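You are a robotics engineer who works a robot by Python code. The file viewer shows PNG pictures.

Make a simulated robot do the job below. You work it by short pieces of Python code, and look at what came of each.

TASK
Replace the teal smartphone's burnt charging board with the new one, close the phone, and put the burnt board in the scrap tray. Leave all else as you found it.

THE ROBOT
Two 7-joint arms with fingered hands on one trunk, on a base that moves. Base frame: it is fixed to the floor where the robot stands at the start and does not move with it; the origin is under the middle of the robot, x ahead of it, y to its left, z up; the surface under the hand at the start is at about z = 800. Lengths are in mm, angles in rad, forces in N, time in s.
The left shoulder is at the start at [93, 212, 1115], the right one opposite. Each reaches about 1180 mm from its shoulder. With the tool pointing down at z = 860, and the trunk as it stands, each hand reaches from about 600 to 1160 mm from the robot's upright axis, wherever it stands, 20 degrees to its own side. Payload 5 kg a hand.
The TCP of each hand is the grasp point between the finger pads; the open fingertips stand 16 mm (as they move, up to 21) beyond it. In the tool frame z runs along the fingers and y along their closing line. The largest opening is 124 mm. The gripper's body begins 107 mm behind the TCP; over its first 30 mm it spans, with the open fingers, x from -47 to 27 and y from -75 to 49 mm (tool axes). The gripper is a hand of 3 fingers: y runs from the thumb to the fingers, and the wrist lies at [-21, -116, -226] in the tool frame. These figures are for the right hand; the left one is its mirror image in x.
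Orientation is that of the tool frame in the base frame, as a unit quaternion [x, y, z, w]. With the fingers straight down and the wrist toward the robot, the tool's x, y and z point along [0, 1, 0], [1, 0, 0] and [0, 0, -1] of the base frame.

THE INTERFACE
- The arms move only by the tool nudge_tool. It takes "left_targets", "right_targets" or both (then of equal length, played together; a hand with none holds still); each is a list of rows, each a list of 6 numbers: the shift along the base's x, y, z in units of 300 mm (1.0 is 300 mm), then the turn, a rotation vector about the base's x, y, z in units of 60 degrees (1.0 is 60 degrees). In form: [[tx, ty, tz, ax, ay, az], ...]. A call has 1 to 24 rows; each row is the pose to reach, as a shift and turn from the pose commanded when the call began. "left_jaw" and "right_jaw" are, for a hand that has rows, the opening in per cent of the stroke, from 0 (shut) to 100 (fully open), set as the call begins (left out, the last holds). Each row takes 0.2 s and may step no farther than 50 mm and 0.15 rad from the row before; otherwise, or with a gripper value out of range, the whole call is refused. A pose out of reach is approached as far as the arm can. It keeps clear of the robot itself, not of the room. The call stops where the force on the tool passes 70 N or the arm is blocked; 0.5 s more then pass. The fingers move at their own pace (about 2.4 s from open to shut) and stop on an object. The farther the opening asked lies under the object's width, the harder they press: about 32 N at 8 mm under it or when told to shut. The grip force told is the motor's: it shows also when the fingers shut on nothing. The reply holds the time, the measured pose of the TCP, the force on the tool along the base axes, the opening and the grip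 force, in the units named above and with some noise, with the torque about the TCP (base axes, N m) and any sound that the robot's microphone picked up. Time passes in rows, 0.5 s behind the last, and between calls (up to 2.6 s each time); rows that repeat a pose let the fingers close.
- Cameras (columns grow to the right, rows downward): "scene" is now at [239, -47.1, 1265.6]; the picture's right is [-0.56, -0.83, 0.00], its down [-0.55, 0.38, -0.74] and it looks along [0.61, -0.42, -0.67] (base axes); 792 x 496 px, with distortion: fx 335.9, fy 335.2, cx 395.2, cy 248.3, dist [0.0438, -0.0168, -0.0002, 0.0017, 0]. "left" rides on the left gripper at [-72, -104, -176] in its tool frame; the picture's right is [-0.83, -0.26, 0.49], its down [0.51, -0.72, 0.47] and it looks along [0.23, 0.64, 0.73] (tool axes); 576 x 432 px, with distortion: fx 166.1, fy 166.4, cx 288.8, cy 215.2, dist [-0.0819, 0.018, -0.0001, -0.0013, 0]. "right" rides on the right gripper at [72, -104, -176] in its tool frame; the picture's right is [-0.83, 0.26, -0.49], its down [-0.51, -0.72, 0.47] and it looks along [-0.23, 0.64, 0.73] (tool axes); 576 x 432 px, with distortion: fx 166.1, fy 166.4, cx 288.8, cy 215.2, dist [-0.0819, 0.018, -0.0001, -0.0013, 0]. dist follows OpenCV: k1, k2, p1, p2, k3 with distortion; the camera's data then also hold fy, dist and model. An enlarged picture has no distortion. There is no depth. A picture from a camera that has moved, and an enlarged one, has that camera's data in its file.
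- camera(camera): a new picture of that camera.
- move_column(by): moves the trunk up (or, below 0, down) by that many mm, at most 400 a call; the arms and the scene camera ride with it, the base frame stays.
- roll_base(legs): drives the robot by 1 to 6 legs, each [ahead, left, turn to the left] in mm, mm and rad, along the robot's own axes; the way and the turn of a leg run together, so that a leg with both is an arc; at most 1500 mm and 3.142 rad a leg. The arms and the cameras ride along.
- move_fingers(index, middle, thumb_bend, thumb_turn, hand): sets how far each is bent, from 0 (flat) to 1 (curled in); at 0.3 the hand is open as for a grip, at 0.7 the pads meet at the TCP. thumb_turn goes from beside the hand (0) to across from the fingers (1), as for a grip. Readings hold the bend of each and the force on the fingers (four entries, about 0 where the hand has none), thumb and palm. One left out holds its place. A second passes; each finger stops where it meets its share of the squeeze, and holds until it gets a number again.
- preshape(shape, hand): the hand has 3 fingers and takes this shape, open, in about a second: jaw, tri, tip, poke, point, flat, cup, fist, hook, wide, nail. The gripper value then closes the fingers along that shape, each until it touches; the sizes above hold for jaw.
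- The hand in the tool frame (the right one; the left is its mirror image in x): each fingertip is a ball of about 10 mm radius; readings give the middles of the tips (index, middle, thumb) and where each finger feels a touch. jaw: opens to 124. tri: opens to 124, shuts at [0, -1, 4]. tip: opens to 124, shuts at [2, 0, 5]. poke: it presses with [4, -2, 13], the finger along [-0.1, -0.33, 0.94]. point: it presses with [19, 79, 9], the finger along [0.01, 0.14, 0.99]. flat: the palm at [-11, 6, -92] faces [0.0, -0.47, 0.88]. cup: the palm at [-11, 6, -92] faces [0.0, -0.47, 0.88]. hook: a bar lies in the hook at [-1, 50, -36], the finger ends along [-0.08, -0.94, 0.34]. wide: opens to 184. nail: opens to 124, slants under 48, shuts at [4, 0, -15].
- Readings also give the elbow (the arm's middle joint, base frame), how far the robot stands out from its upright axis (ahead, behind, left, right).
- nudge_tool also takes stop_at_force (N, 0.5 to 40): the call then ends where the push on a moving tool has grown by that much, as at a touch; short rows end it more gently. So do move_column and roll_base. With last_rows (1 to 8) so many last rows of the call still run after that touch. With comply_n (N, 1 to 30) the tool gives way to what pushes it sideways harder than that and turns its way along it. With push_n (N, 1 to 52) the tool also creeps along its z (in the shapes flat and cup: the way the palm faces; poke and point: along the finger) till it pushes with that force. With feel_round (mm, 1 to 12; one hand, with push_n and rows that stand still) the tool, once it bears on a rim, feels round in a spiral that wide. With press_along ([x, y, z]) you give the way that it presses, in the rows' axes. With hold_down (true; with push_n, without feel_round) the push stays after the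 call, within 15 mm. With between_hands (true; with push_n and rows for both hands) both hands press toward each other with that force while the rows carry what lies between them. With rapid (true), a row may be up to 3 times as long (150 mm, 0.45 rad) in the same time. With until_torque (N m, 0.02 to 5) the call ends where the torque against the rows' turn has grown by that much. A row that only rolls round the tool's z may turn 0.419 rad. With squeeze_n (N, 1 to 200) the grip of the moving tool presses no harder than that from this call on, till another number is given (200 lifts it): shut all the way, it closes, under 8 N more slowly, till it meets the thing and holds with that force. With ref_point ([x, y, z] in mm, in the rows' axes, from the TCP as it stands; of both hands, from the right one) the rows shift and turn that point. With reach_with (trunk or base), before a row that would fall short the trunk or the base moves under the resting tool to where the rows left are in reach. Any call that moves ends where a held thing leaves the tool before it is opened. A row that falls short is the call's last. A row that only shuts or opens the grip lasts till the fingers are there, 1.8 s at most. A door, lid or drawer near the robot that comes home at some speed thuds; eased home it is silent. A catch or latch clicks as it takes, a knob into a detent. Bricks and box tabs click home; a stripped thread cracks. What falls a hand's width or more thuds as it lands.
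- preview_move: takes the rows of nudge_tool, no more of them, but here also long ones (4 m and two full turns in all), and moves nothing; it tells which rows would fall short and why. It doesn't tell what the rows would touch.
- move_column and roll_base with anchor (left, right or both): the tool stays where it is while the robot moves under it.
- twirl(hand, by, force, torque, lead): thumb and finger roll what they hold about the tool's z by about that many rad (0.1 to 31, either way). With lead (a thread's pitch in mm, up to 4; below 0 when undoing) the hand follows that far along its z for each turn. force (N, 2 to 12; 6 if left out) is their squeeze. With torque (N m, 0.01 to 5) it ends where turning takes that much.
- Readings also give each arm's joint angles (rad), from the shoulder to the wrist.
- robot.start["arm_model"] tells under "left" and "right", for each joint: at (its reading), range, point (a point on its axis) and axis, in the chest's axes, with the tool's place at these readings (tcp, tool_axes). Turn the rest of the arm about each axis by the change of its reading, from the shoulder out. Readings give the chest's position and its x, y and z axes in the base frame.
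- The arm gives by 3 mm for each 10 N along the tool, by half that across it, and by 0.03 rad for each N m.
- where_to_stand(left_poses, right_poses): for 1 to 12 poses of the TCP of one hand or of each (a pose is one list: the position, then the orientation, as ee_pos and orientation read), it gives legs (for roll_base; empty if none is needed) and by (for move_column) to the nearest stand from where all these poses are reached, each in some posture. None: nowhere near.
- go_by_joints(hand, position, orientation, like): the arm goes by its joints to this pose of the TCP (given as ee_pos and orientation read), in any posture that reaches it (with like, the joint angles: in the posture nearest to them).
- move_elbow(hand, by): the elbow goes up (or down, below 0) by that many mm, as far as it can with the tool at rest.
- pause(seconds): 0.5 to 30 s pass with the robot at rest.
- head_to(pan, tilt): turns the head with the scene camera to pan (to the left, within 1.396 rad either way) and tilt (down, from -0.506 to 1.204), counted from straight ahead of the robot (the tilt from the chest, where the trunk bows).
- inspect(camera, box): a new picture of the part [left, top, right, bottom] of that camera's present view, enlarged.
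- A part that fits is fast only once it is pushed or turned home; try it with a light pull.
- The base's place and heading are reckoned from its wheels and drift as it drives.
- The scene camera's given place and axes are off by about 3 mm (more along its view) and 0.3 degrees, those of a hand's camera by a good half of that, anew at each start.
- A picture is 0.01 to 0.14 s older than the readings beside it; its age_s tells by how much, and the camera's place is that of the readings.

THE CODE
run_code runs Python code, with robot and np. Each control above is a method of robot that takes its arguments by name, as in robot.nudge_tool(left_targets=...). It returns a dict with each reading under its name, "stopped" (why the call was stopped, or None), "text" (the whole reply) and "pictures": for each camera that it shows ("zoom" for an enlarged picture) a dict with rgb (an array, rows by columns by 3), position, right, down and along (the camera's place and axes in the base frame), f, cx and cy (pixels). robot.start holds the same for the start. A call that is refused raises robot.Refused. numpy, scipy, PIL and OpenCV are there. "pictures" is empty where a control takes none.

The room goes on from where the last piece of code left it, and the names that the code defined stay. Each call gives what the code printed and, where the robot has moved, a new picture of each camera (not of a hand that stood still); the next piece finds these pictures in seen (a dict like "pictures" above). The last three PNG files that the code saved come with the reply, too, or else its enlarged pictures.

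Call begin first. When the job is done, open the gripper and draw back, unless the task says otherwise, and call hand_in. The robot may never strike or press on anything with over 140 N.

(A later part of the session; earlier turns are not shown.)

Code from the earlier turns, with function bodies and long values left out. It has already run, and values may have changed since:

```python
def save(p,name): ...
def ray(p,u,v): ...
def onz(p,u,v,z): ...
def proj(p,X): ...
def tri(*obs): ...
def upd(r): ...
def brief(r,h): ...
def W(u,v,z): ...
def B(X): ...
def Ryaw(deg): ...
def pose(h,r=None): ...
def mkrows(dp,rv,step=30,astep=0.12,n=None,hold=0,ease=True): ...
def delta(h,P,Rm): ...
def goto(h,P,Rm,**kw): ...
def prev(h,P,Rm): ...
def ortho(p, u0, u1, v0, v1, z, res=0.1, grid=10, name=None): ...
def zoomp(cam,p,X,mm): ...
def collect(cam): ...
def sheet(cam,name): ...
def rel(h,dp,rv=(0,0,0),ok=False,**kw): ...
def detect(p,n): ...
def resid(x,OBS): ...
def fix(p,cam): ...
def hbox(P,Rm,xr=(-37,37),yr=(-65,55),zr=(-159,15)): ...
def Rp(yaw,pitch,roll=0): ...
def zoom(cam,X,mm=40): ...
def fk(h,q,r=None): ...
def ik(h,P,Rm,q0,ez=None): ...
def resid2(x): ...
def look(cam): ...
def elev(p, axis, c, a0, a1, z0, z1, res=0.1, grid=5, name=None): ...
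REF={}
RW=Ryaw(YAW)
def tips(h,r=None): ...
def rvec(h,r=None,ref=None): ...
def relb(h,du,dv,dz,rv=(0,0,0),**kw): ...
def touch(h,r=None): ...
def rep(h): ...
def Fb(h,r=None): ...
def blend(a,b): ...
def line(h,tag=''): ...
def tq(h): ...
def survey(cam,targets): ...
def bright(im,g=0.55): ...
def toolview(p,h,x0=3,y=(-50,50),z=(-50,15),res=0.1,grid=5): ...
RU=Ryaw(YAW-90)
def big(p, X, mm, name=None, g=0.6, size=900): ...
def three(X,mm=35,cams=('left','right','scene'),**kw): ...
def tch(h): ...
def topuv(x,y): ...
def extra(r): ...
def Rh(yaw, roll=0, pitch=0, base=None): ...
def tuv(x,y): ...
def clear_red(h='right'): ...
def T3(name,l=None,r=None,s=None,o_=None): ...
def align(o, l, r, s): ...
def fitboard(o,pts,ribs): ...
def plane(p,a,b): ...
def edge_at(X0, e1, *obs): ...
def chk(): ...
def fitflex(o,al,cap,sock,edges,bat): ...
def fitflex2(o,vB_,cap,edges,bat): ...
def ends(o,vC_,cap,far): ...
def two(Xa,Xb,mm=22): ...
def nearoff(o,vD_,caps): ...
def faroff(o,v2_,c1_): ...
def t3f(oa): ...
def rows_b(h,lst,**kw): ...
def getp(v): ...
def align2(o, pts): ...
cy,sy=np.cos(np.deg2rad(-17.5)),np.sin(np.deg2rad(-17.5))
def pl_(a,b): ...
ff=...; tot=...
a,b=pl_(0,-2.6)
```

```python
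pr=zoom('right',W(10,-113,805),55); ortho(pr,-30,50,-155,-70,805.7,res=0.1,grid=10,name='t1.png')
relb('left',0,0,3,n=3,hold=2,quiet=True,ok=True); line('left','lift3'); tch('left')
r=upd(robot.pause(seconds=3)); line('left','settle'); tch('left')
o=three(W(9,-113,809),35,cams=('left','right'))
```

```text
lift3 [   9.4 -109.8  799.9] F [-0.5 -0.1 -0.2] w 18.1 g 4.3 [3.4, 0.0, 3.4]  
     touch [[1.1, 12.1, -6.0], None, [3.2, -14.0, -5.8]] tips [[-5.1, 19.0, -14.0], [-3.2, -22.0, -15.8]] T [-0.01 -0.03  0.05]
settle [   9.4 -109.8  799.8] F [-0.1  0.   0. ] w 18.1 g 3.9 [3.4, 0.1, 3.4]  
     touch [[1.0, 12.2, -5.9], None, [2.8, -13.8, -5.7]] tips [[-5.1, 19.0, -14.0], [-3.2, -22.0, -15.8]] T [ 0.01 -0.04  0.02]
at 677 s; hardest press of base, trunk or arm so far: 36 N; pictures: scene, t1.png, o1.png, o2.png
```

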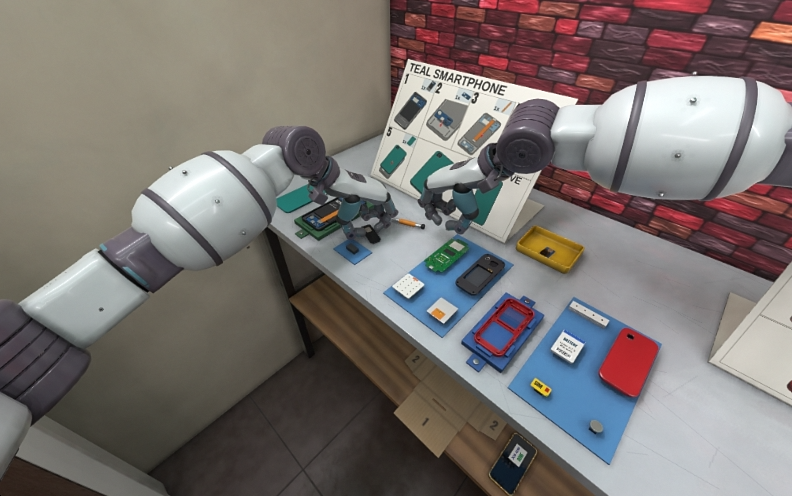

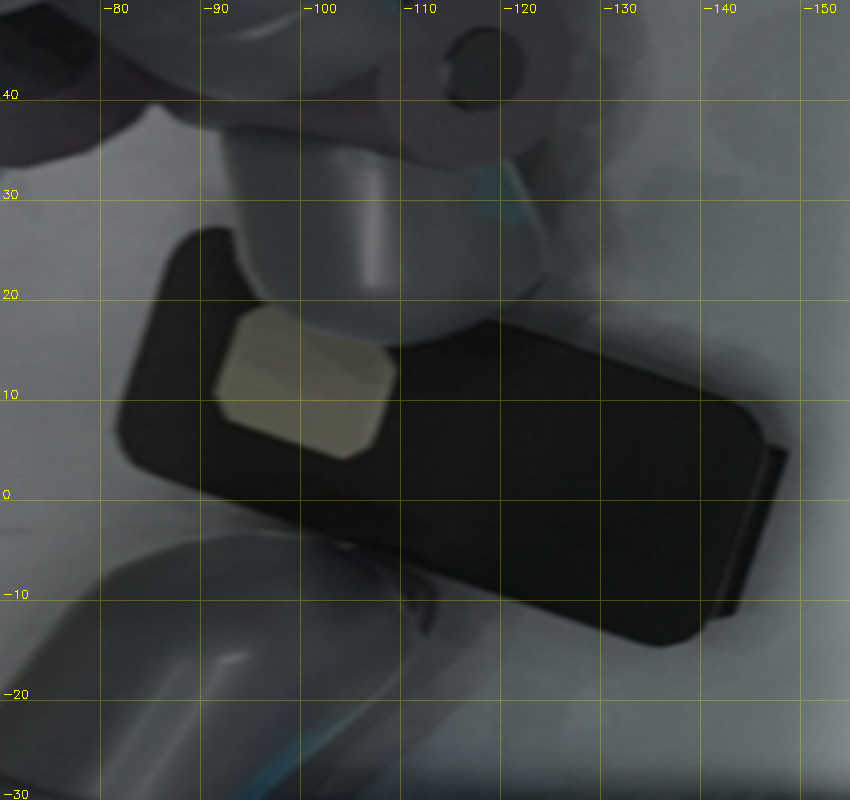

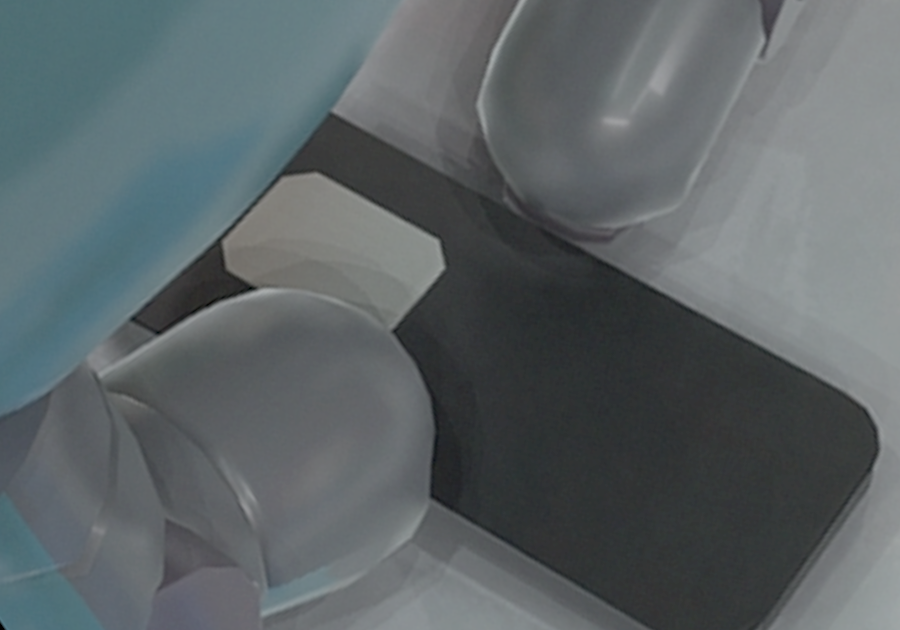

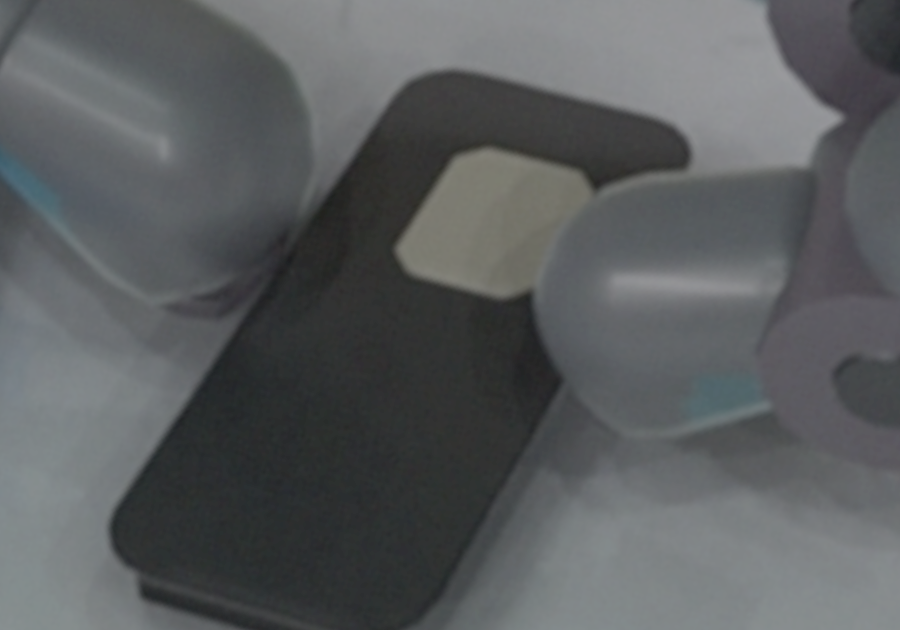

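```python
r=relb('left',0,0,10,n=4,hold=1,quiet=True); line('left','lift13'); tch('left')
r=relb('left',0,0,27,n=6,hold=1,quiet=True); line('left','lift40'); tch('left')
r=relb('left',-33,58,0,rv=(0,0,19.4),n=10,hold=1,quiet=True); line('left','half'); tch('left'); print('elbow',B(np.array(r['left_elbow'])))
r=relb('left',-32.6,57.8,0,n=8,hold=2,quiet=True); line('left','over'); tch('left'); print('elbow',B(np.array(r['left_elbow'])))
print(rvec('left',ref=RU))
goto('right',W(14,-190,842),RW,quiet=True,hold=2); line('right','obs')
o=three(W(-58,0,835),55)
```

```text
lift13 [  11.1 -110.1  811. ] F [-0.4  0.1  0.6] w 18.1 g 4.0 [3.5, 0.0, 3.6]  
     touch [[1.5, 11.5, -5.8], None, [2.6, -13.6, -6.3]] tips [[-5.1, 19.0, -14.0], [-3.2, -22.0, -15.8]] T [-0.    0.01  0.01]
lift40 [   8.9 -108.1  837. ] F [ 0.8  0.6 -0.6] w 18.1 g 3.4 [3.6, 0.1, 3.5]  
     touch [[1.1, 11.7, -6.5], None, [2.9, -13.5, -6.1]] tips [[-5.1, 19.0, -14.0], [-3.2, -22.0, -15.8]] T [ 0.01  0.   -0.02]
half [-21.5 -50.8 838.5] F [-0.4  0.4  0.2] w 18.1 g 4.4 [3.5, 0.1, 3.4]  
     touch [[0.8, 12.2, -5.8], None, [2.8, -13.9, -5.7]] tips [[-5.1, 19.0, -14.0], [-3.2, -22.0, -15.8]] T [-0.01  0.02  0.  ]
elbow [-571.65 -114.42  974.  ]
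over [-54.    6.7 836.6] F [-0.   0.5  0.1] w 18.1 g 3.7 [3.6, 0.0, 3.4]  
     touch [[1.5, 12.0, -5.4], None, [3.3, -14.3, -5.6]] tips [[-5.1, 19.0, -14.0], [-3.2, -22.0, -15.8]] T [ 0.01  0.   -0.01]
elbow [-594.78 -111.6   981.7 ]
[ 0.47 -1.69  2.  ]
obs [  16.7 -188.2  841.6] F [-0.3  0.3 -0.4] w 10.3 g 0.0 [0.0, 0.1, 0.0]
at 686 s; hardest press of base, trunk or arm so far: 36 N; pictures: scene, right, left, o1.png, o2.png, o3.png
```

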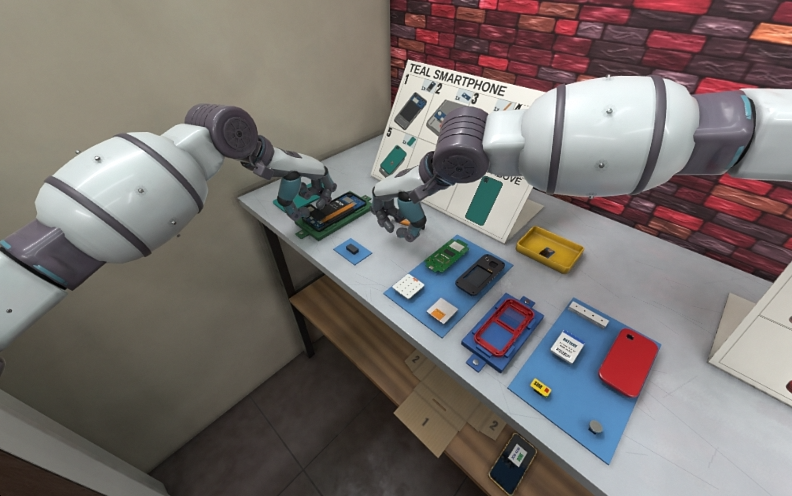

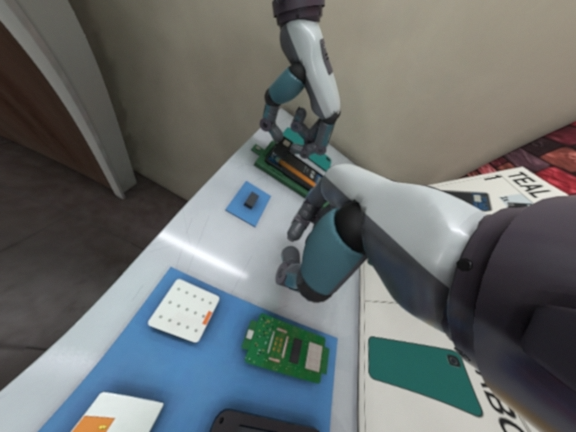

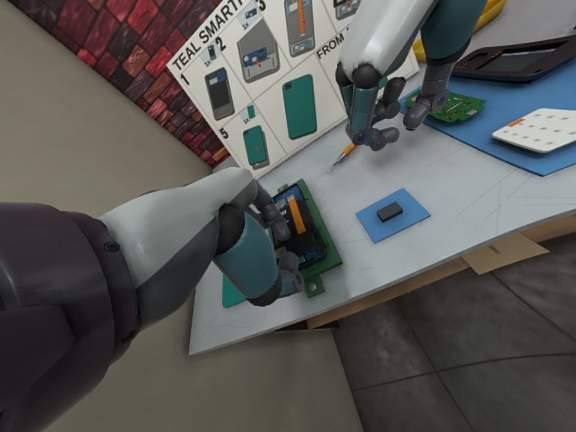

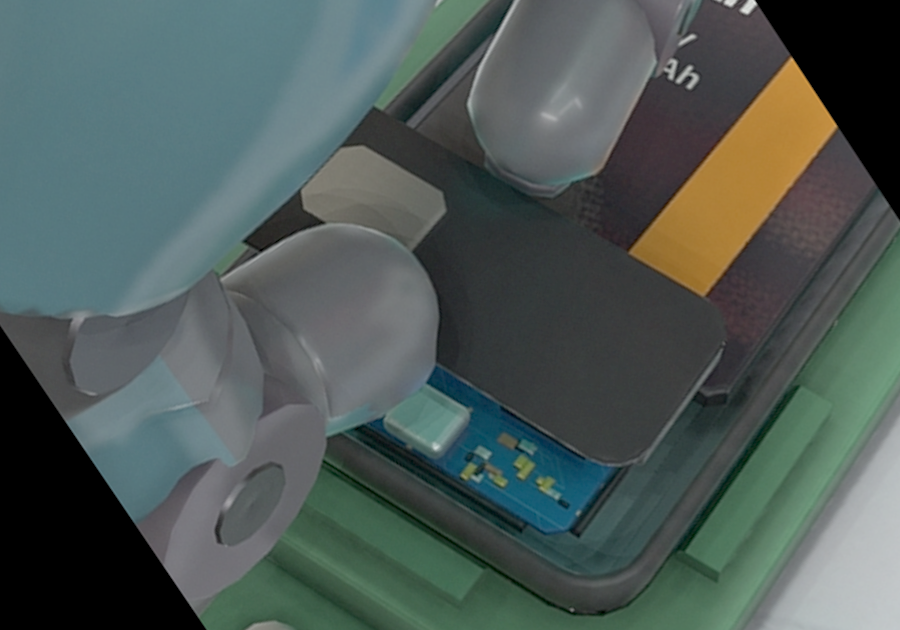

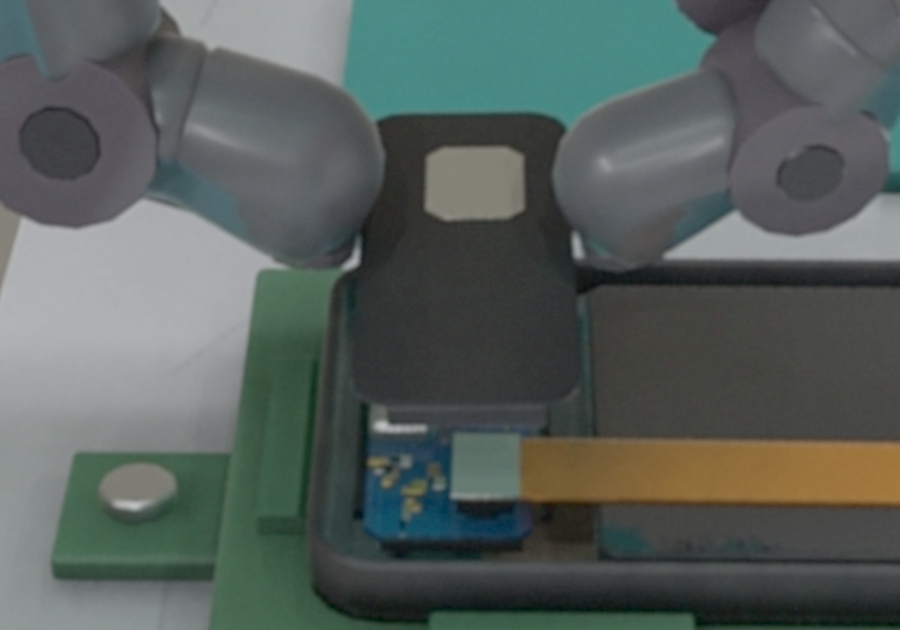

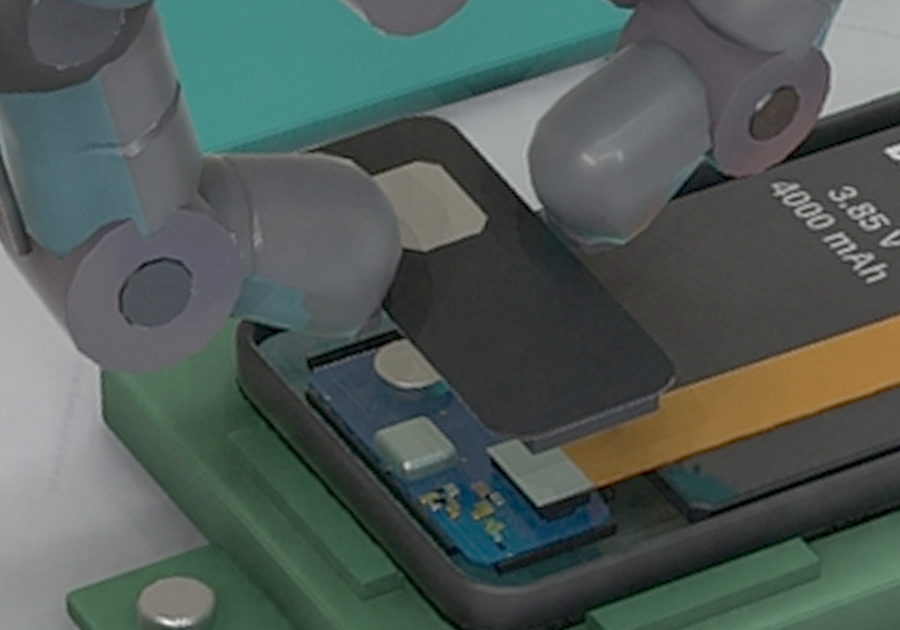

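```python
r=relb('left',0,0,-14,n=5,hold=3,quiet=True); line('left','down'); tch('left')
o=three(W(-58,0,825),50)
```

```text
down [-55.1   6.2 823.5] F [0.4 0.1 0.1] w 18.1 g 4.0 [3.5, 0.0, 3.5]  
     touch [[1.4, 11.0, -5.5], None, [3.7, -14.5, -5.8]] tips [[-5.1, 19.0, -14.0], [-3.2, -22.0, -15.8]] T [ 0.   -0.01  0.01]
at 687 s; hardest press of base, trunk or arm so far: 36 N; pictures: scene, left, o1.png, o2.png, o3.png
```

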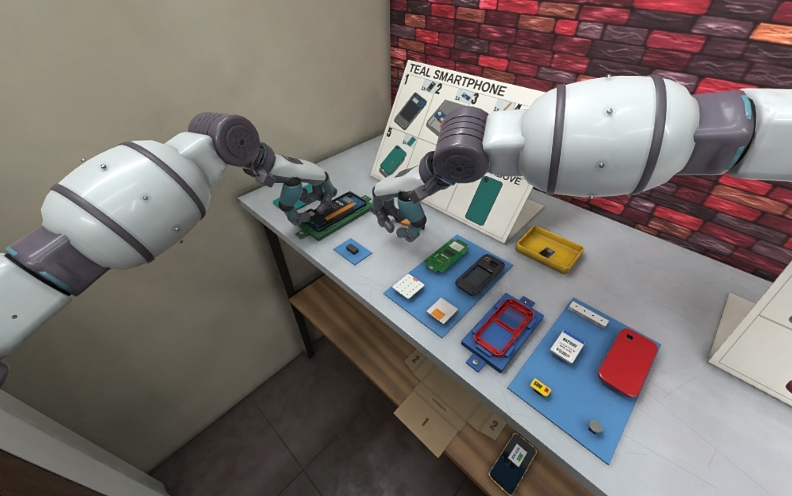

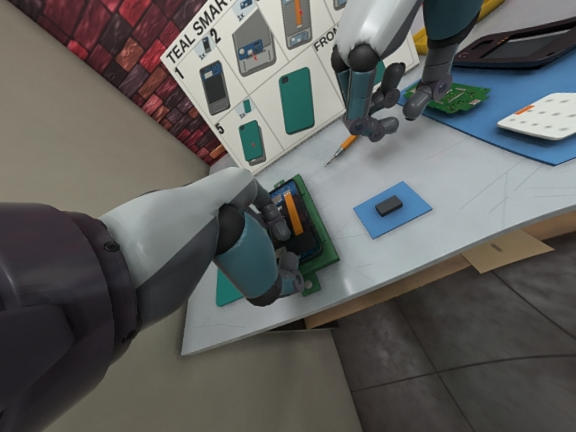

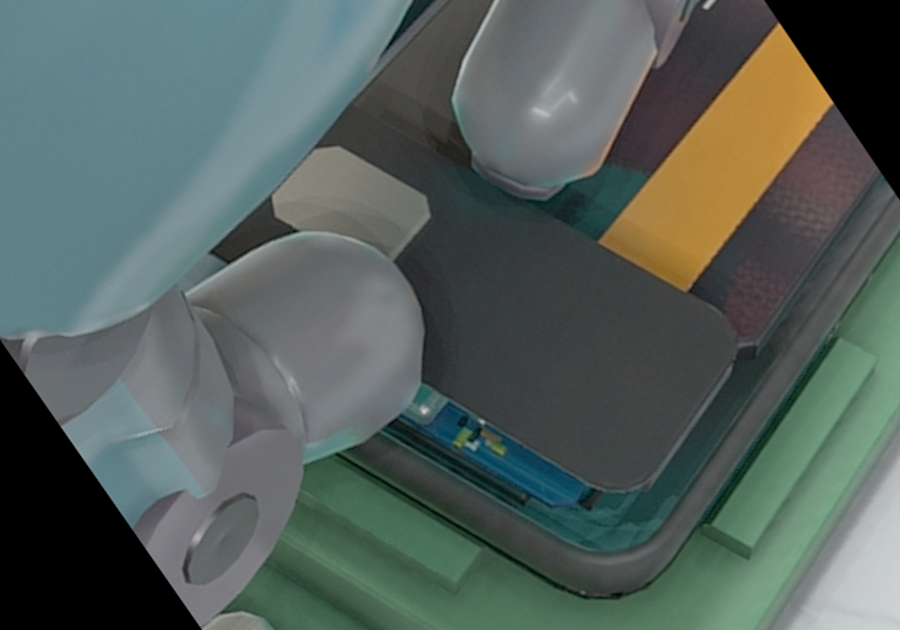

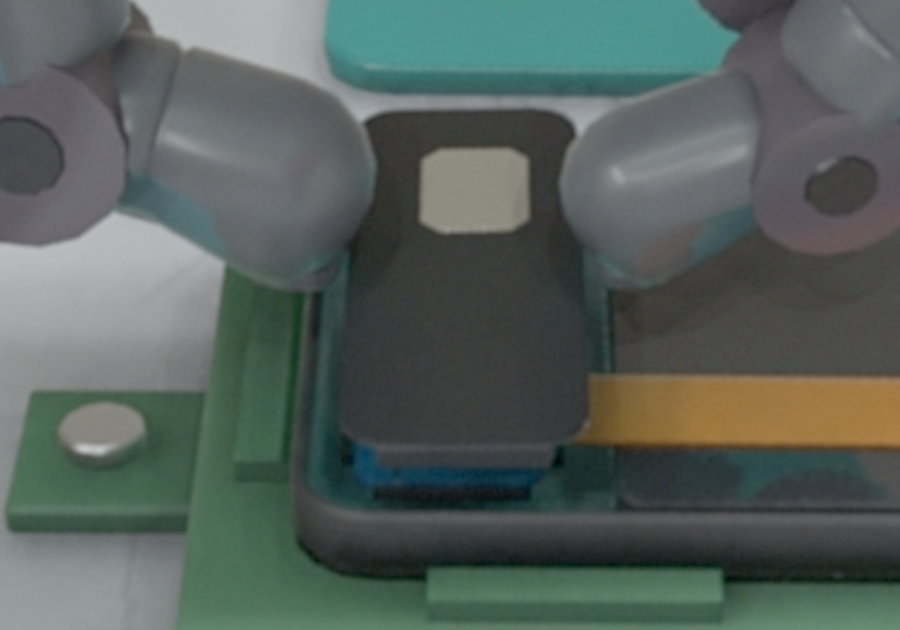

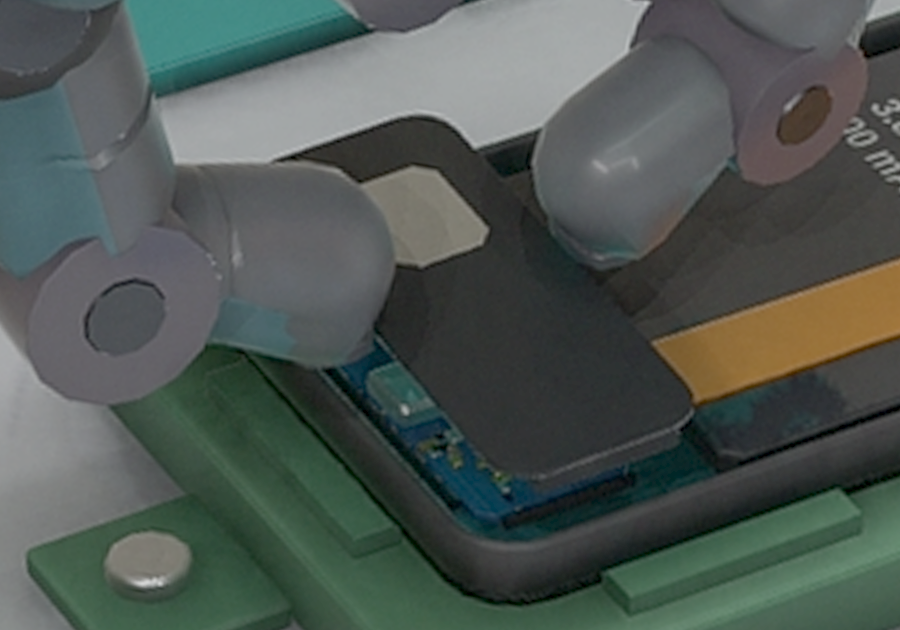

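```python
x=REF['spk_grip']
for k in ('left_raw','right_raw','scene_raw'): print(k,B(np.array(x[k]['position'])))
print('front',B(np.array(REF['spk_front']['position'])))
print('now',[B(np.array(o[k]['position'])) for k in ('left','right','scene')])
big(x['left_raw'],W(-58,0,825),50,'z1.png'); big(x['scene_raw'],W(-58,0,825),50,'z2.png'); ortho(REF['spk_front'],-90,-20,-45,45,822,res=0.1,grid=10,name='z3.png')
```

```text
left_raw [-161.16  -64.55  990.96]
right_raw [ -49.78 -233.15 1055.12]
scene_raw [-364.02 -548.94 1270.4 ]
front [-240.5   -13.27  924.96]
now [array([-160.69,  -70.28,  997.6 ]), array([ -54.33, -291.08, 1016.32]), array([-366.3 , -552.58, 1289.3 ])]
at 687 s; hardest press of base, trunk or arm so far: 36 N; pictures: z1.png, z2.png, z3.png
```

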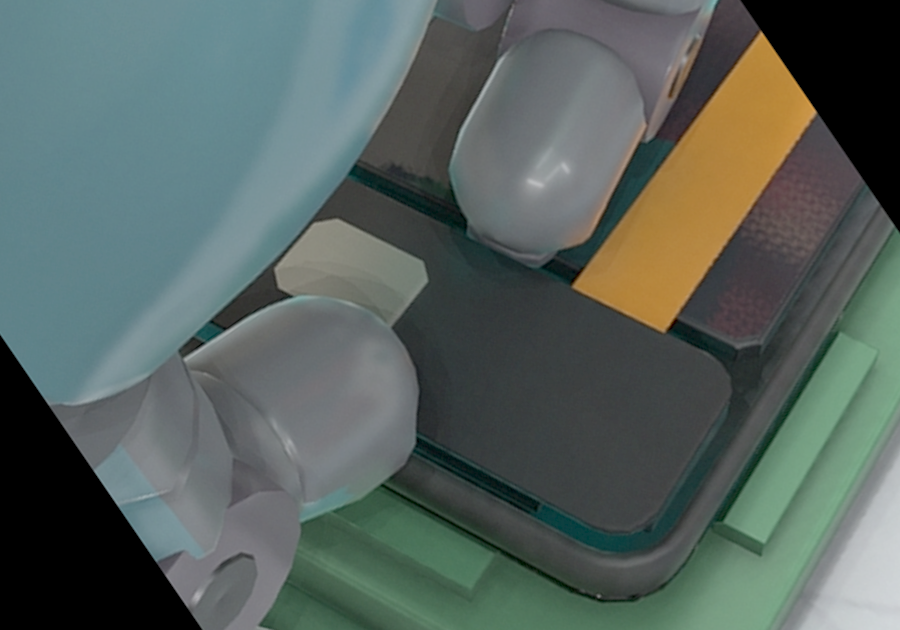

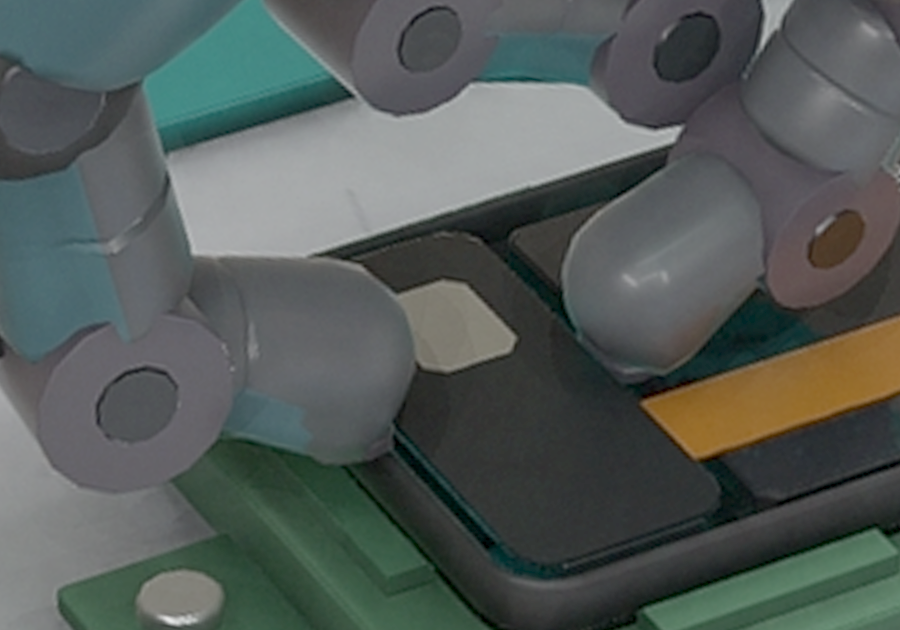

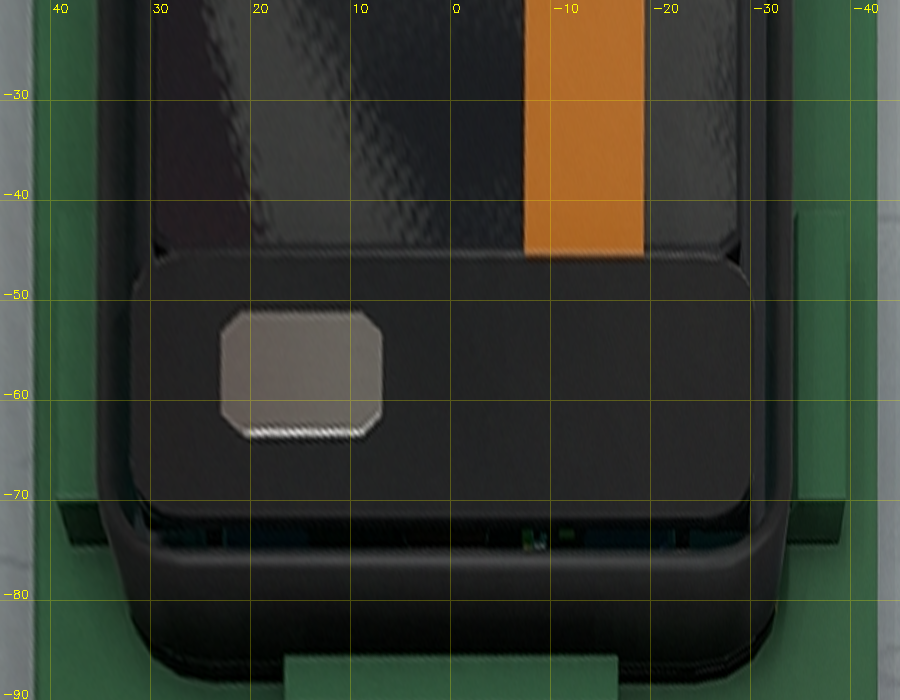

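```python
import inspect as _i
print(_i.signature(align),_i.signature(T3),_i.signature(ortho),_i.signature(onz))
x=REF['spk_grip']
oref={k:big(x[k+'_raw'],W(-58,0,825),50,'z%d.png'%(i+1)) for i,k in enumerate(('left','right','scene'))}
print(type(oref['left']), oref['left'].keys() if isinstance(oref['left'],dict) else None)
```

```text
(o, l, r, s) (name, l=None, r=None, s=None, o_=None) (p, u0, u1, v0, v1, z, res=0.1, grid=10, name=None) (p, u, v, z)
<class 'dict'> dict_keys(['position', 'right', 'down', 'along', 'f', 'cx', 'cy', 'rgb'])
at 687 s; hardest press of base, trunk or arm so far: 36 N; pictures: z1.png, z2.png, z3.png
```

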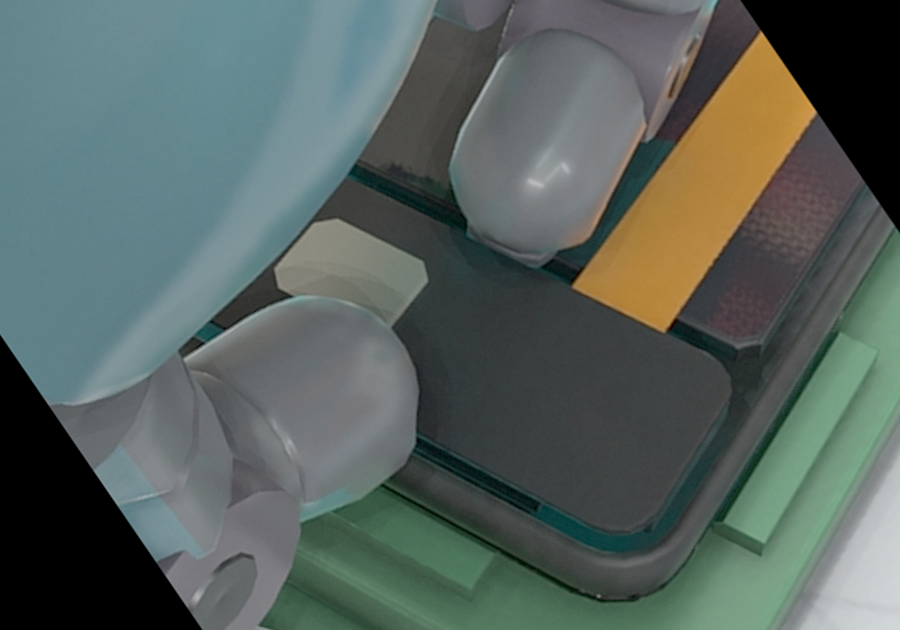

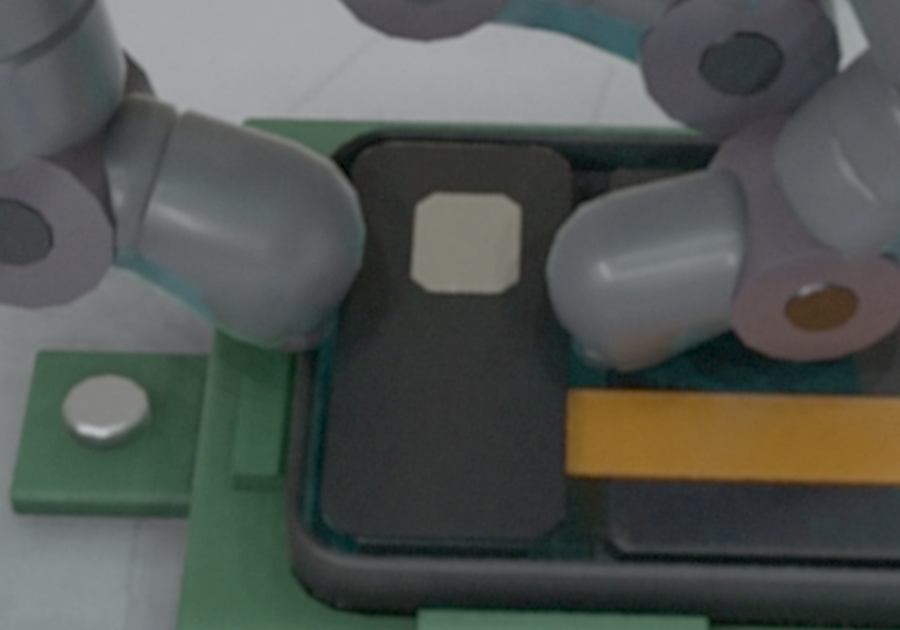

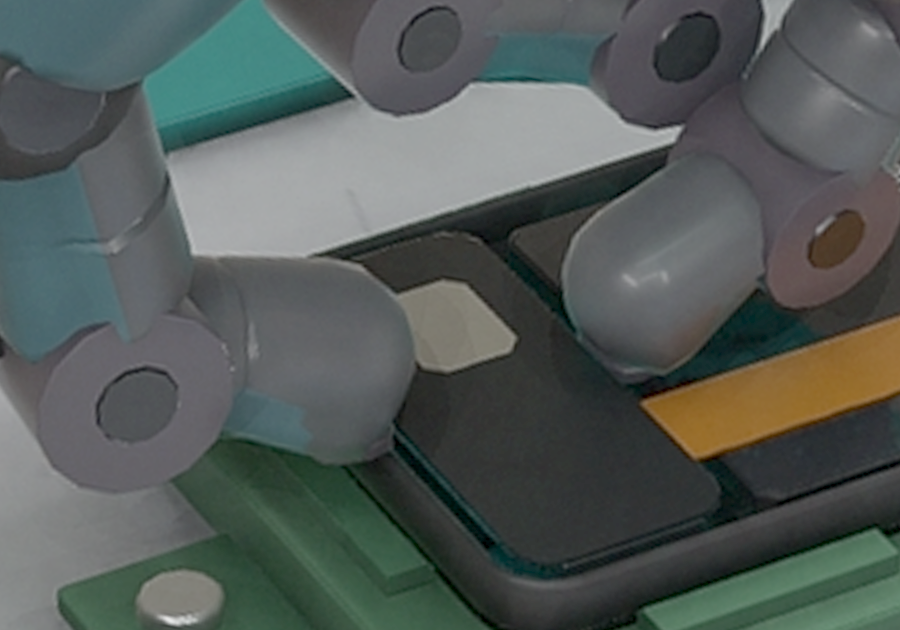

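```python
print('REF'); oa=align(oref,(722,522),(418,610),(640,607))
for n,l,r_,s in [('rib-u',(722,522),(418,610),(640,607)),('rib+u',(838,332),(708,617),(878,530)),('front',(470,590),(236,474),(386,577)),
   ('p1',(337,218),(521,203),None),('p2',(314,221),(507,193),None),('p3',(424,260),(520,281),(517,337)),('p4',(428,279),(505,293),(512,353)),('p5',(275,269),(431,192),None)]:
    T3(n,l,r_,s,o_=oa)
oref_a=oa
print('NOW'); oa=align(o,(712,525),(427,570),(603,572))
for n,l,r_,s in [('rib-u',(712,525),(427,570),(603,572)),('rib+u',(838,338),(722,570),(840,490)),('front',(455,582),(238,463),(354,541)),
   ('p1',(339,146),(529,156),None),('p2',(314,149),(516,148),None),('p3',(427,199),(529,222),(488,228)),('p4',(430,219),(515,232),(484,242)),('p5',(273,197),(434,148),None)]:
    T3(n,l,r_,s,o_=oa)
```

```text
REF
rib-u [-60.36 -36.03 816.72] [0.0, 0.0, 0.0]
rib+u [-30.06 -35.72 816.02] [0.08, 0.3, 0.25]
front [-81.21 -16.93 815.81] [0.16, 0.16, 0.05]
p1 [-50.92  20.26 822.73] [0.36, 0.36]
p2 [-52.56  22.41 822.37] [0.29, 0.29]
p3 [-50.56   8.32 821.75] [0.07, 0.21, 0.25]
p4 [-52.22   6.7  821.2 ] [0.01, 0.33, 0.33]
p5 [-61.36  21.7  823.06] [0.15, 0.15]
NOW
rib-u [-60.05 -35.68 816.85] [0.0, 0.0, 0.0]
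rib+u [-29.69 -35.27 816.4 ] [0.3, 0.35, 0.31]
front [-80.86 -16.57 816.19] [0.26, 0.16, 0.34]
p1 [-49.56  21.   832.71] [0.41, 0.41]
p2 [-51.12  23.4  832.28] [0.52, 0.52]
p3 [-49.44   8.73 831.39] [0.35, 0.26, 0.27]
p4 [-51.07   7.08 830.99] [0.58, 0.36, 0.41]
p5 [-60.36  22.12 833.28] [0.15, 0.15]
at 687 s; hardest press of base, trunk or arm so far: 36 N; pictures: none, as the robot has not moved
```

```python
from PIL import Image
def pair(oa,z,name):
    ortho(oa['left'],-80,-36,-40,36,z,res=0.1,grid=5,name='a.png'); ortho(oa['right'],-80,-36,-40,36,z,res=0.1,grid=5,name='b.png')
    a=Image.open('a.png'); b=Image.open('b.png'); im=Image.new('RGB',(a.width,a.height*2)); im.paste(a,(0,0)); im.paste(b,(0,a.height)); im.save(name)
pair(oref_a,821.3,'z1.png'); pair(oa,831.0,'z2.png')
Image.open('z1.png').save('z1.png'); Image.open('z2.png').save('z2.png')
```

```text
at 687 s; hardest press of base, trunk or arm so far: 36 N; pictures: b.png, z1.png, z2.png
```

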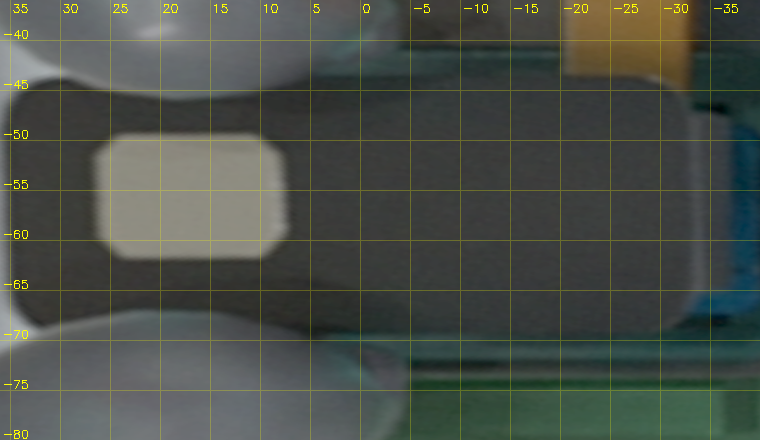

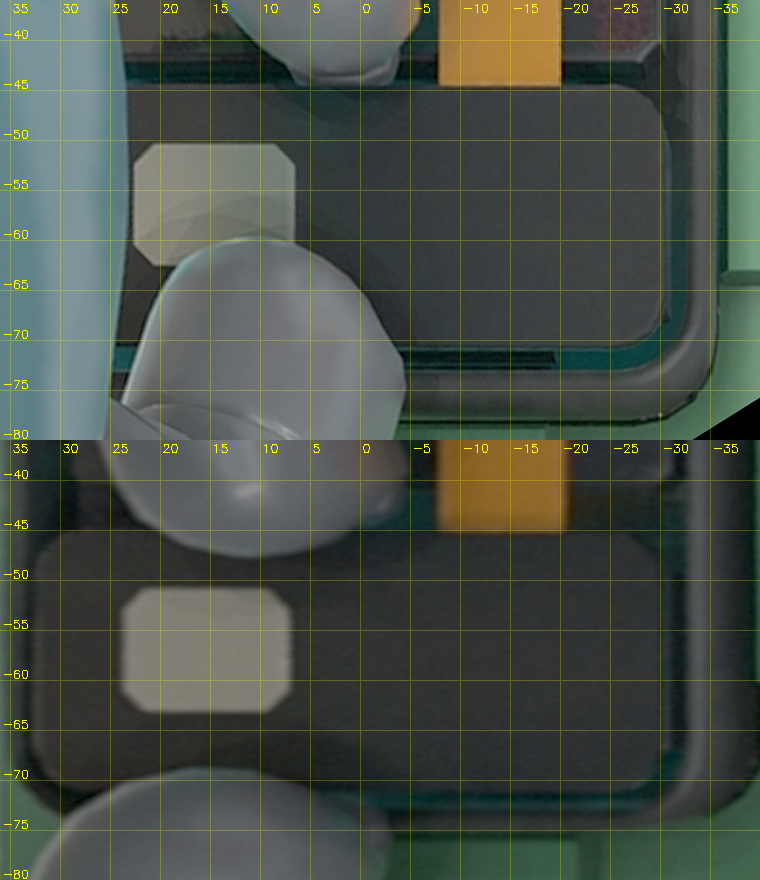

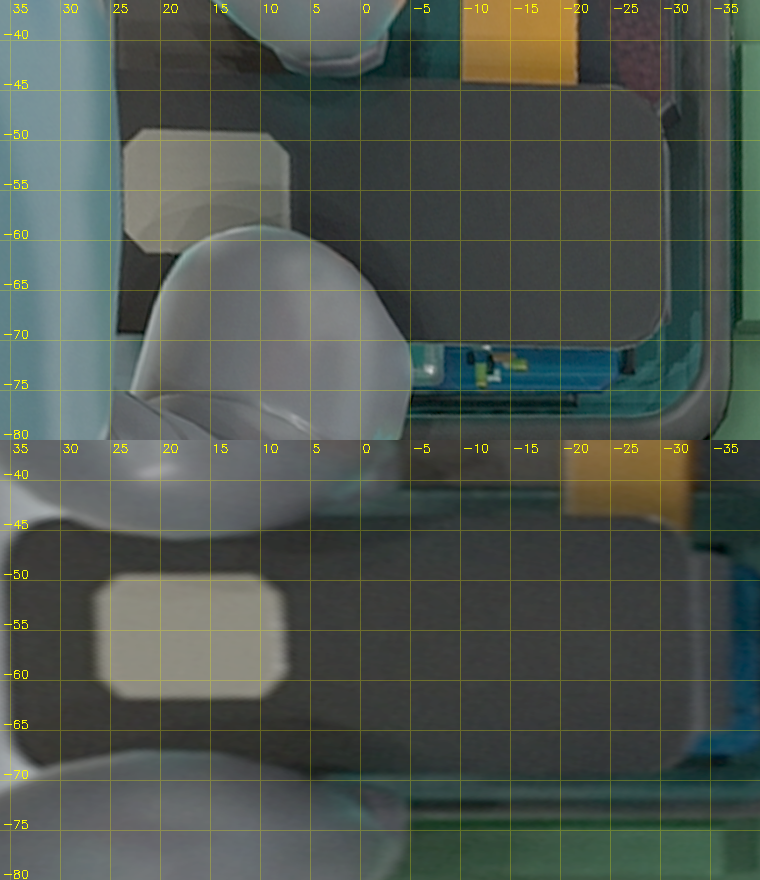

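```python
relb('left',-1.3,0,-2,n=2,hold=1,quiet=True)
r=relb('left',0,0,-4,n=4,hold=3,quiet=True,stop_at_force=2,ok=True); line('left','down'); tch('left'); print(r['stopped'])
o=three(W(-58,0,825),50)
```

```text
down [-57.9   6.  817.5] F [ 0.  -0.2  0.2] w 18.1 g 3.4 [3.5, 0.1, 3.5]  
     touch [[1.5, 11.6, -5.7], None, [2.7, -13.3, -6.5]] tips [[-5.1, 19.0, -14.0], [-3.2, -22.0, -15.8]] T [-0.01 -0.03 -0.01]
None
at 690 s; hardest press of base, trunk or arm so far: 36 N; pictures: scene, left, o1.png, o2.png, o3.png
```

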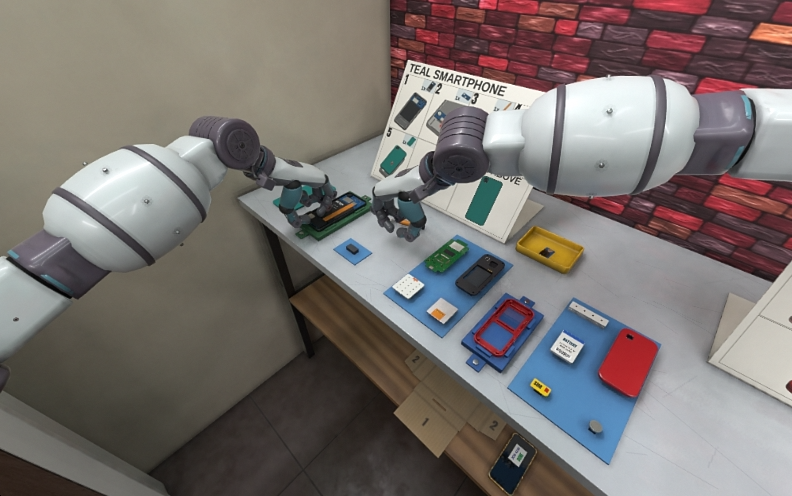

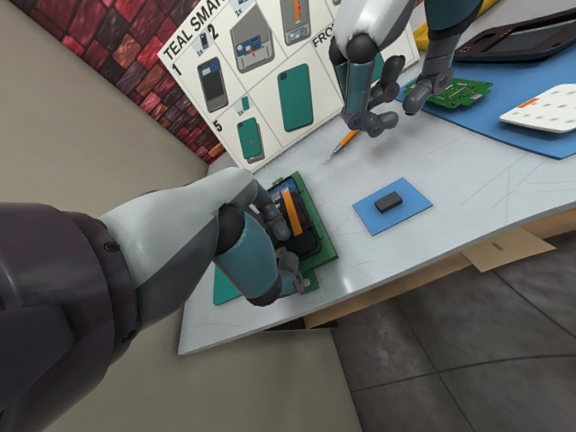

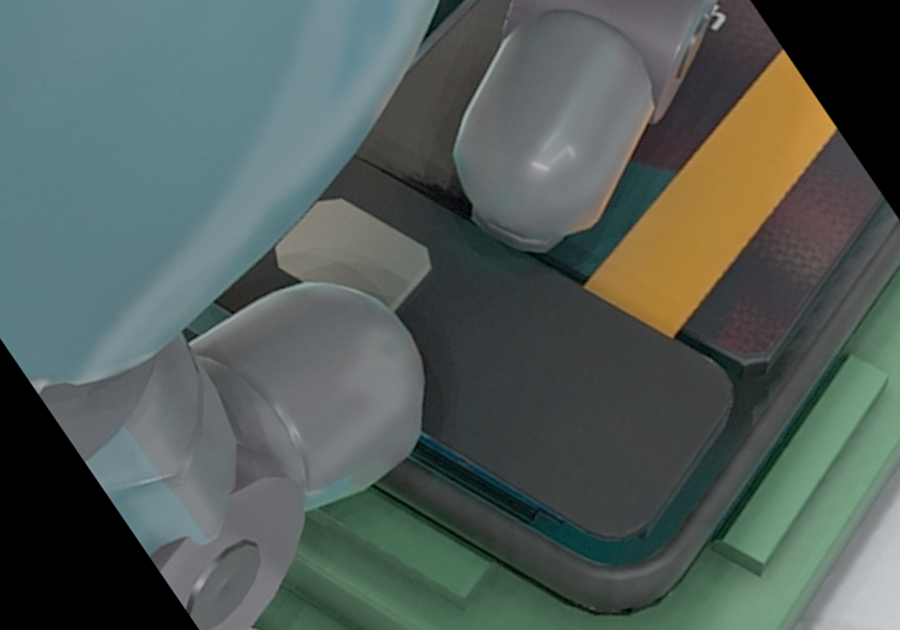

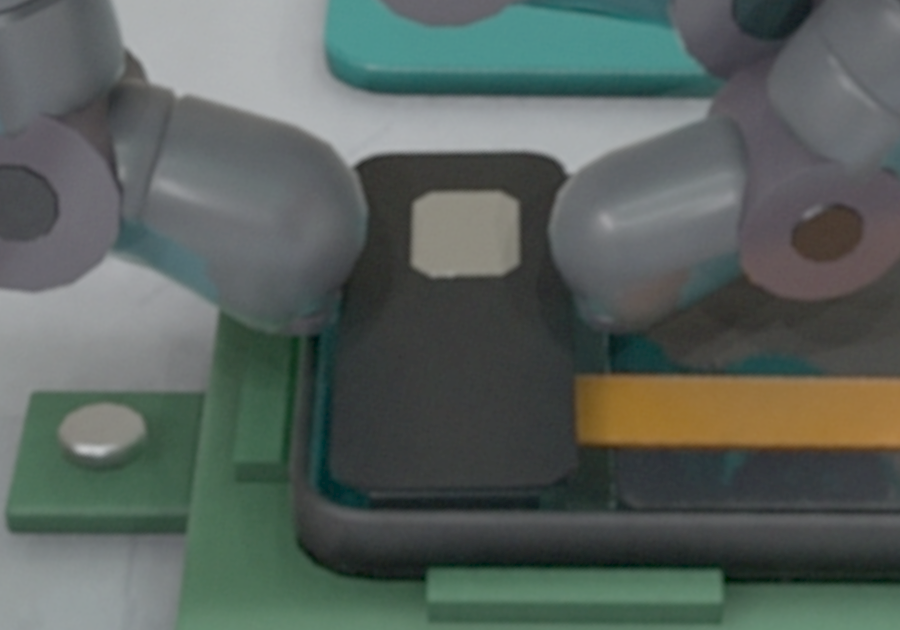

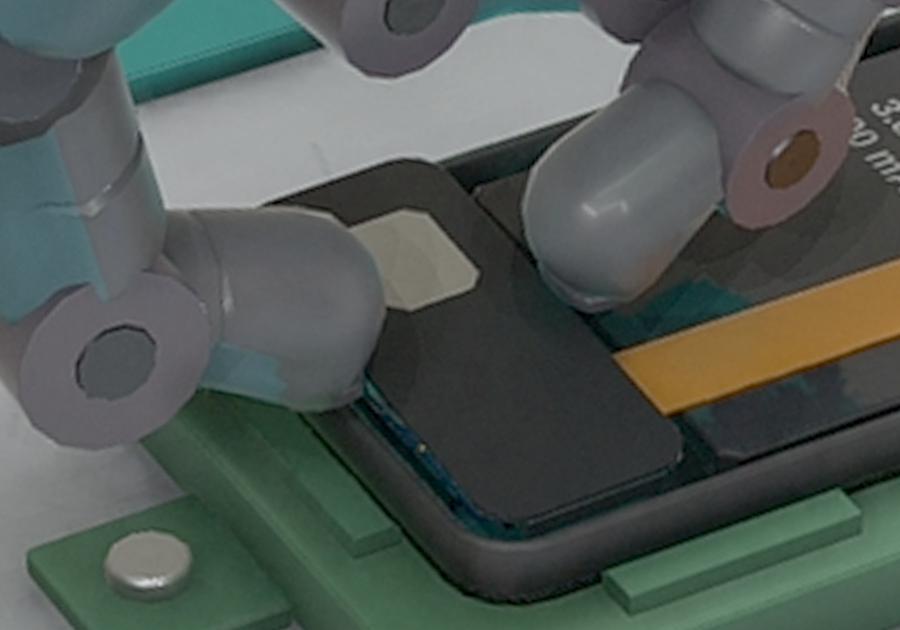

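```python
print('NOW'); oa=align(o,(715,543),(427,570),(603,572))
for n,l,r_,s in [('rib-u',(715,543),(427,570),(603,572)),('rib+u',(850,354),(722,570),(840,490)),
   ('p1',(340,198),(520,199),None),('p2',(315,201),(507,191),None),('p3',(428,248),(519,266),(479,272)),('p4',(431,268),(505,276),(474,286)),('p5',(276,249),(425,191),None)]:
    T3(n,l,r_,s,o_=oa)
pair(oa,824.3,'z2.png')
```

```text
NOW
rib-u [-60.76 -36.5  816.68] [0.0, 0.0, 0.0]
rib+u [-30.56 -36.96 817.07] [0.12, 0.22, 0.32]
p1 [-51.08  20.08 826.97] [0.15, 0.15]
p2 [-52.64  22.55 826.47] [0.25, 0.25]
p3 [-51.05   7.74 825.7 ] [0.27, 0.1, 0.22]
p4 [-52.72   6.1  825.3 ] [0.06, 0.1, 0.15]
p5 [-61.96  20.96 827.65] [0.09, 0.09]
at 690 s; hardest press of base, trunk or arm so far: 36 N; pictures: a.png, b.png, z2.png
```

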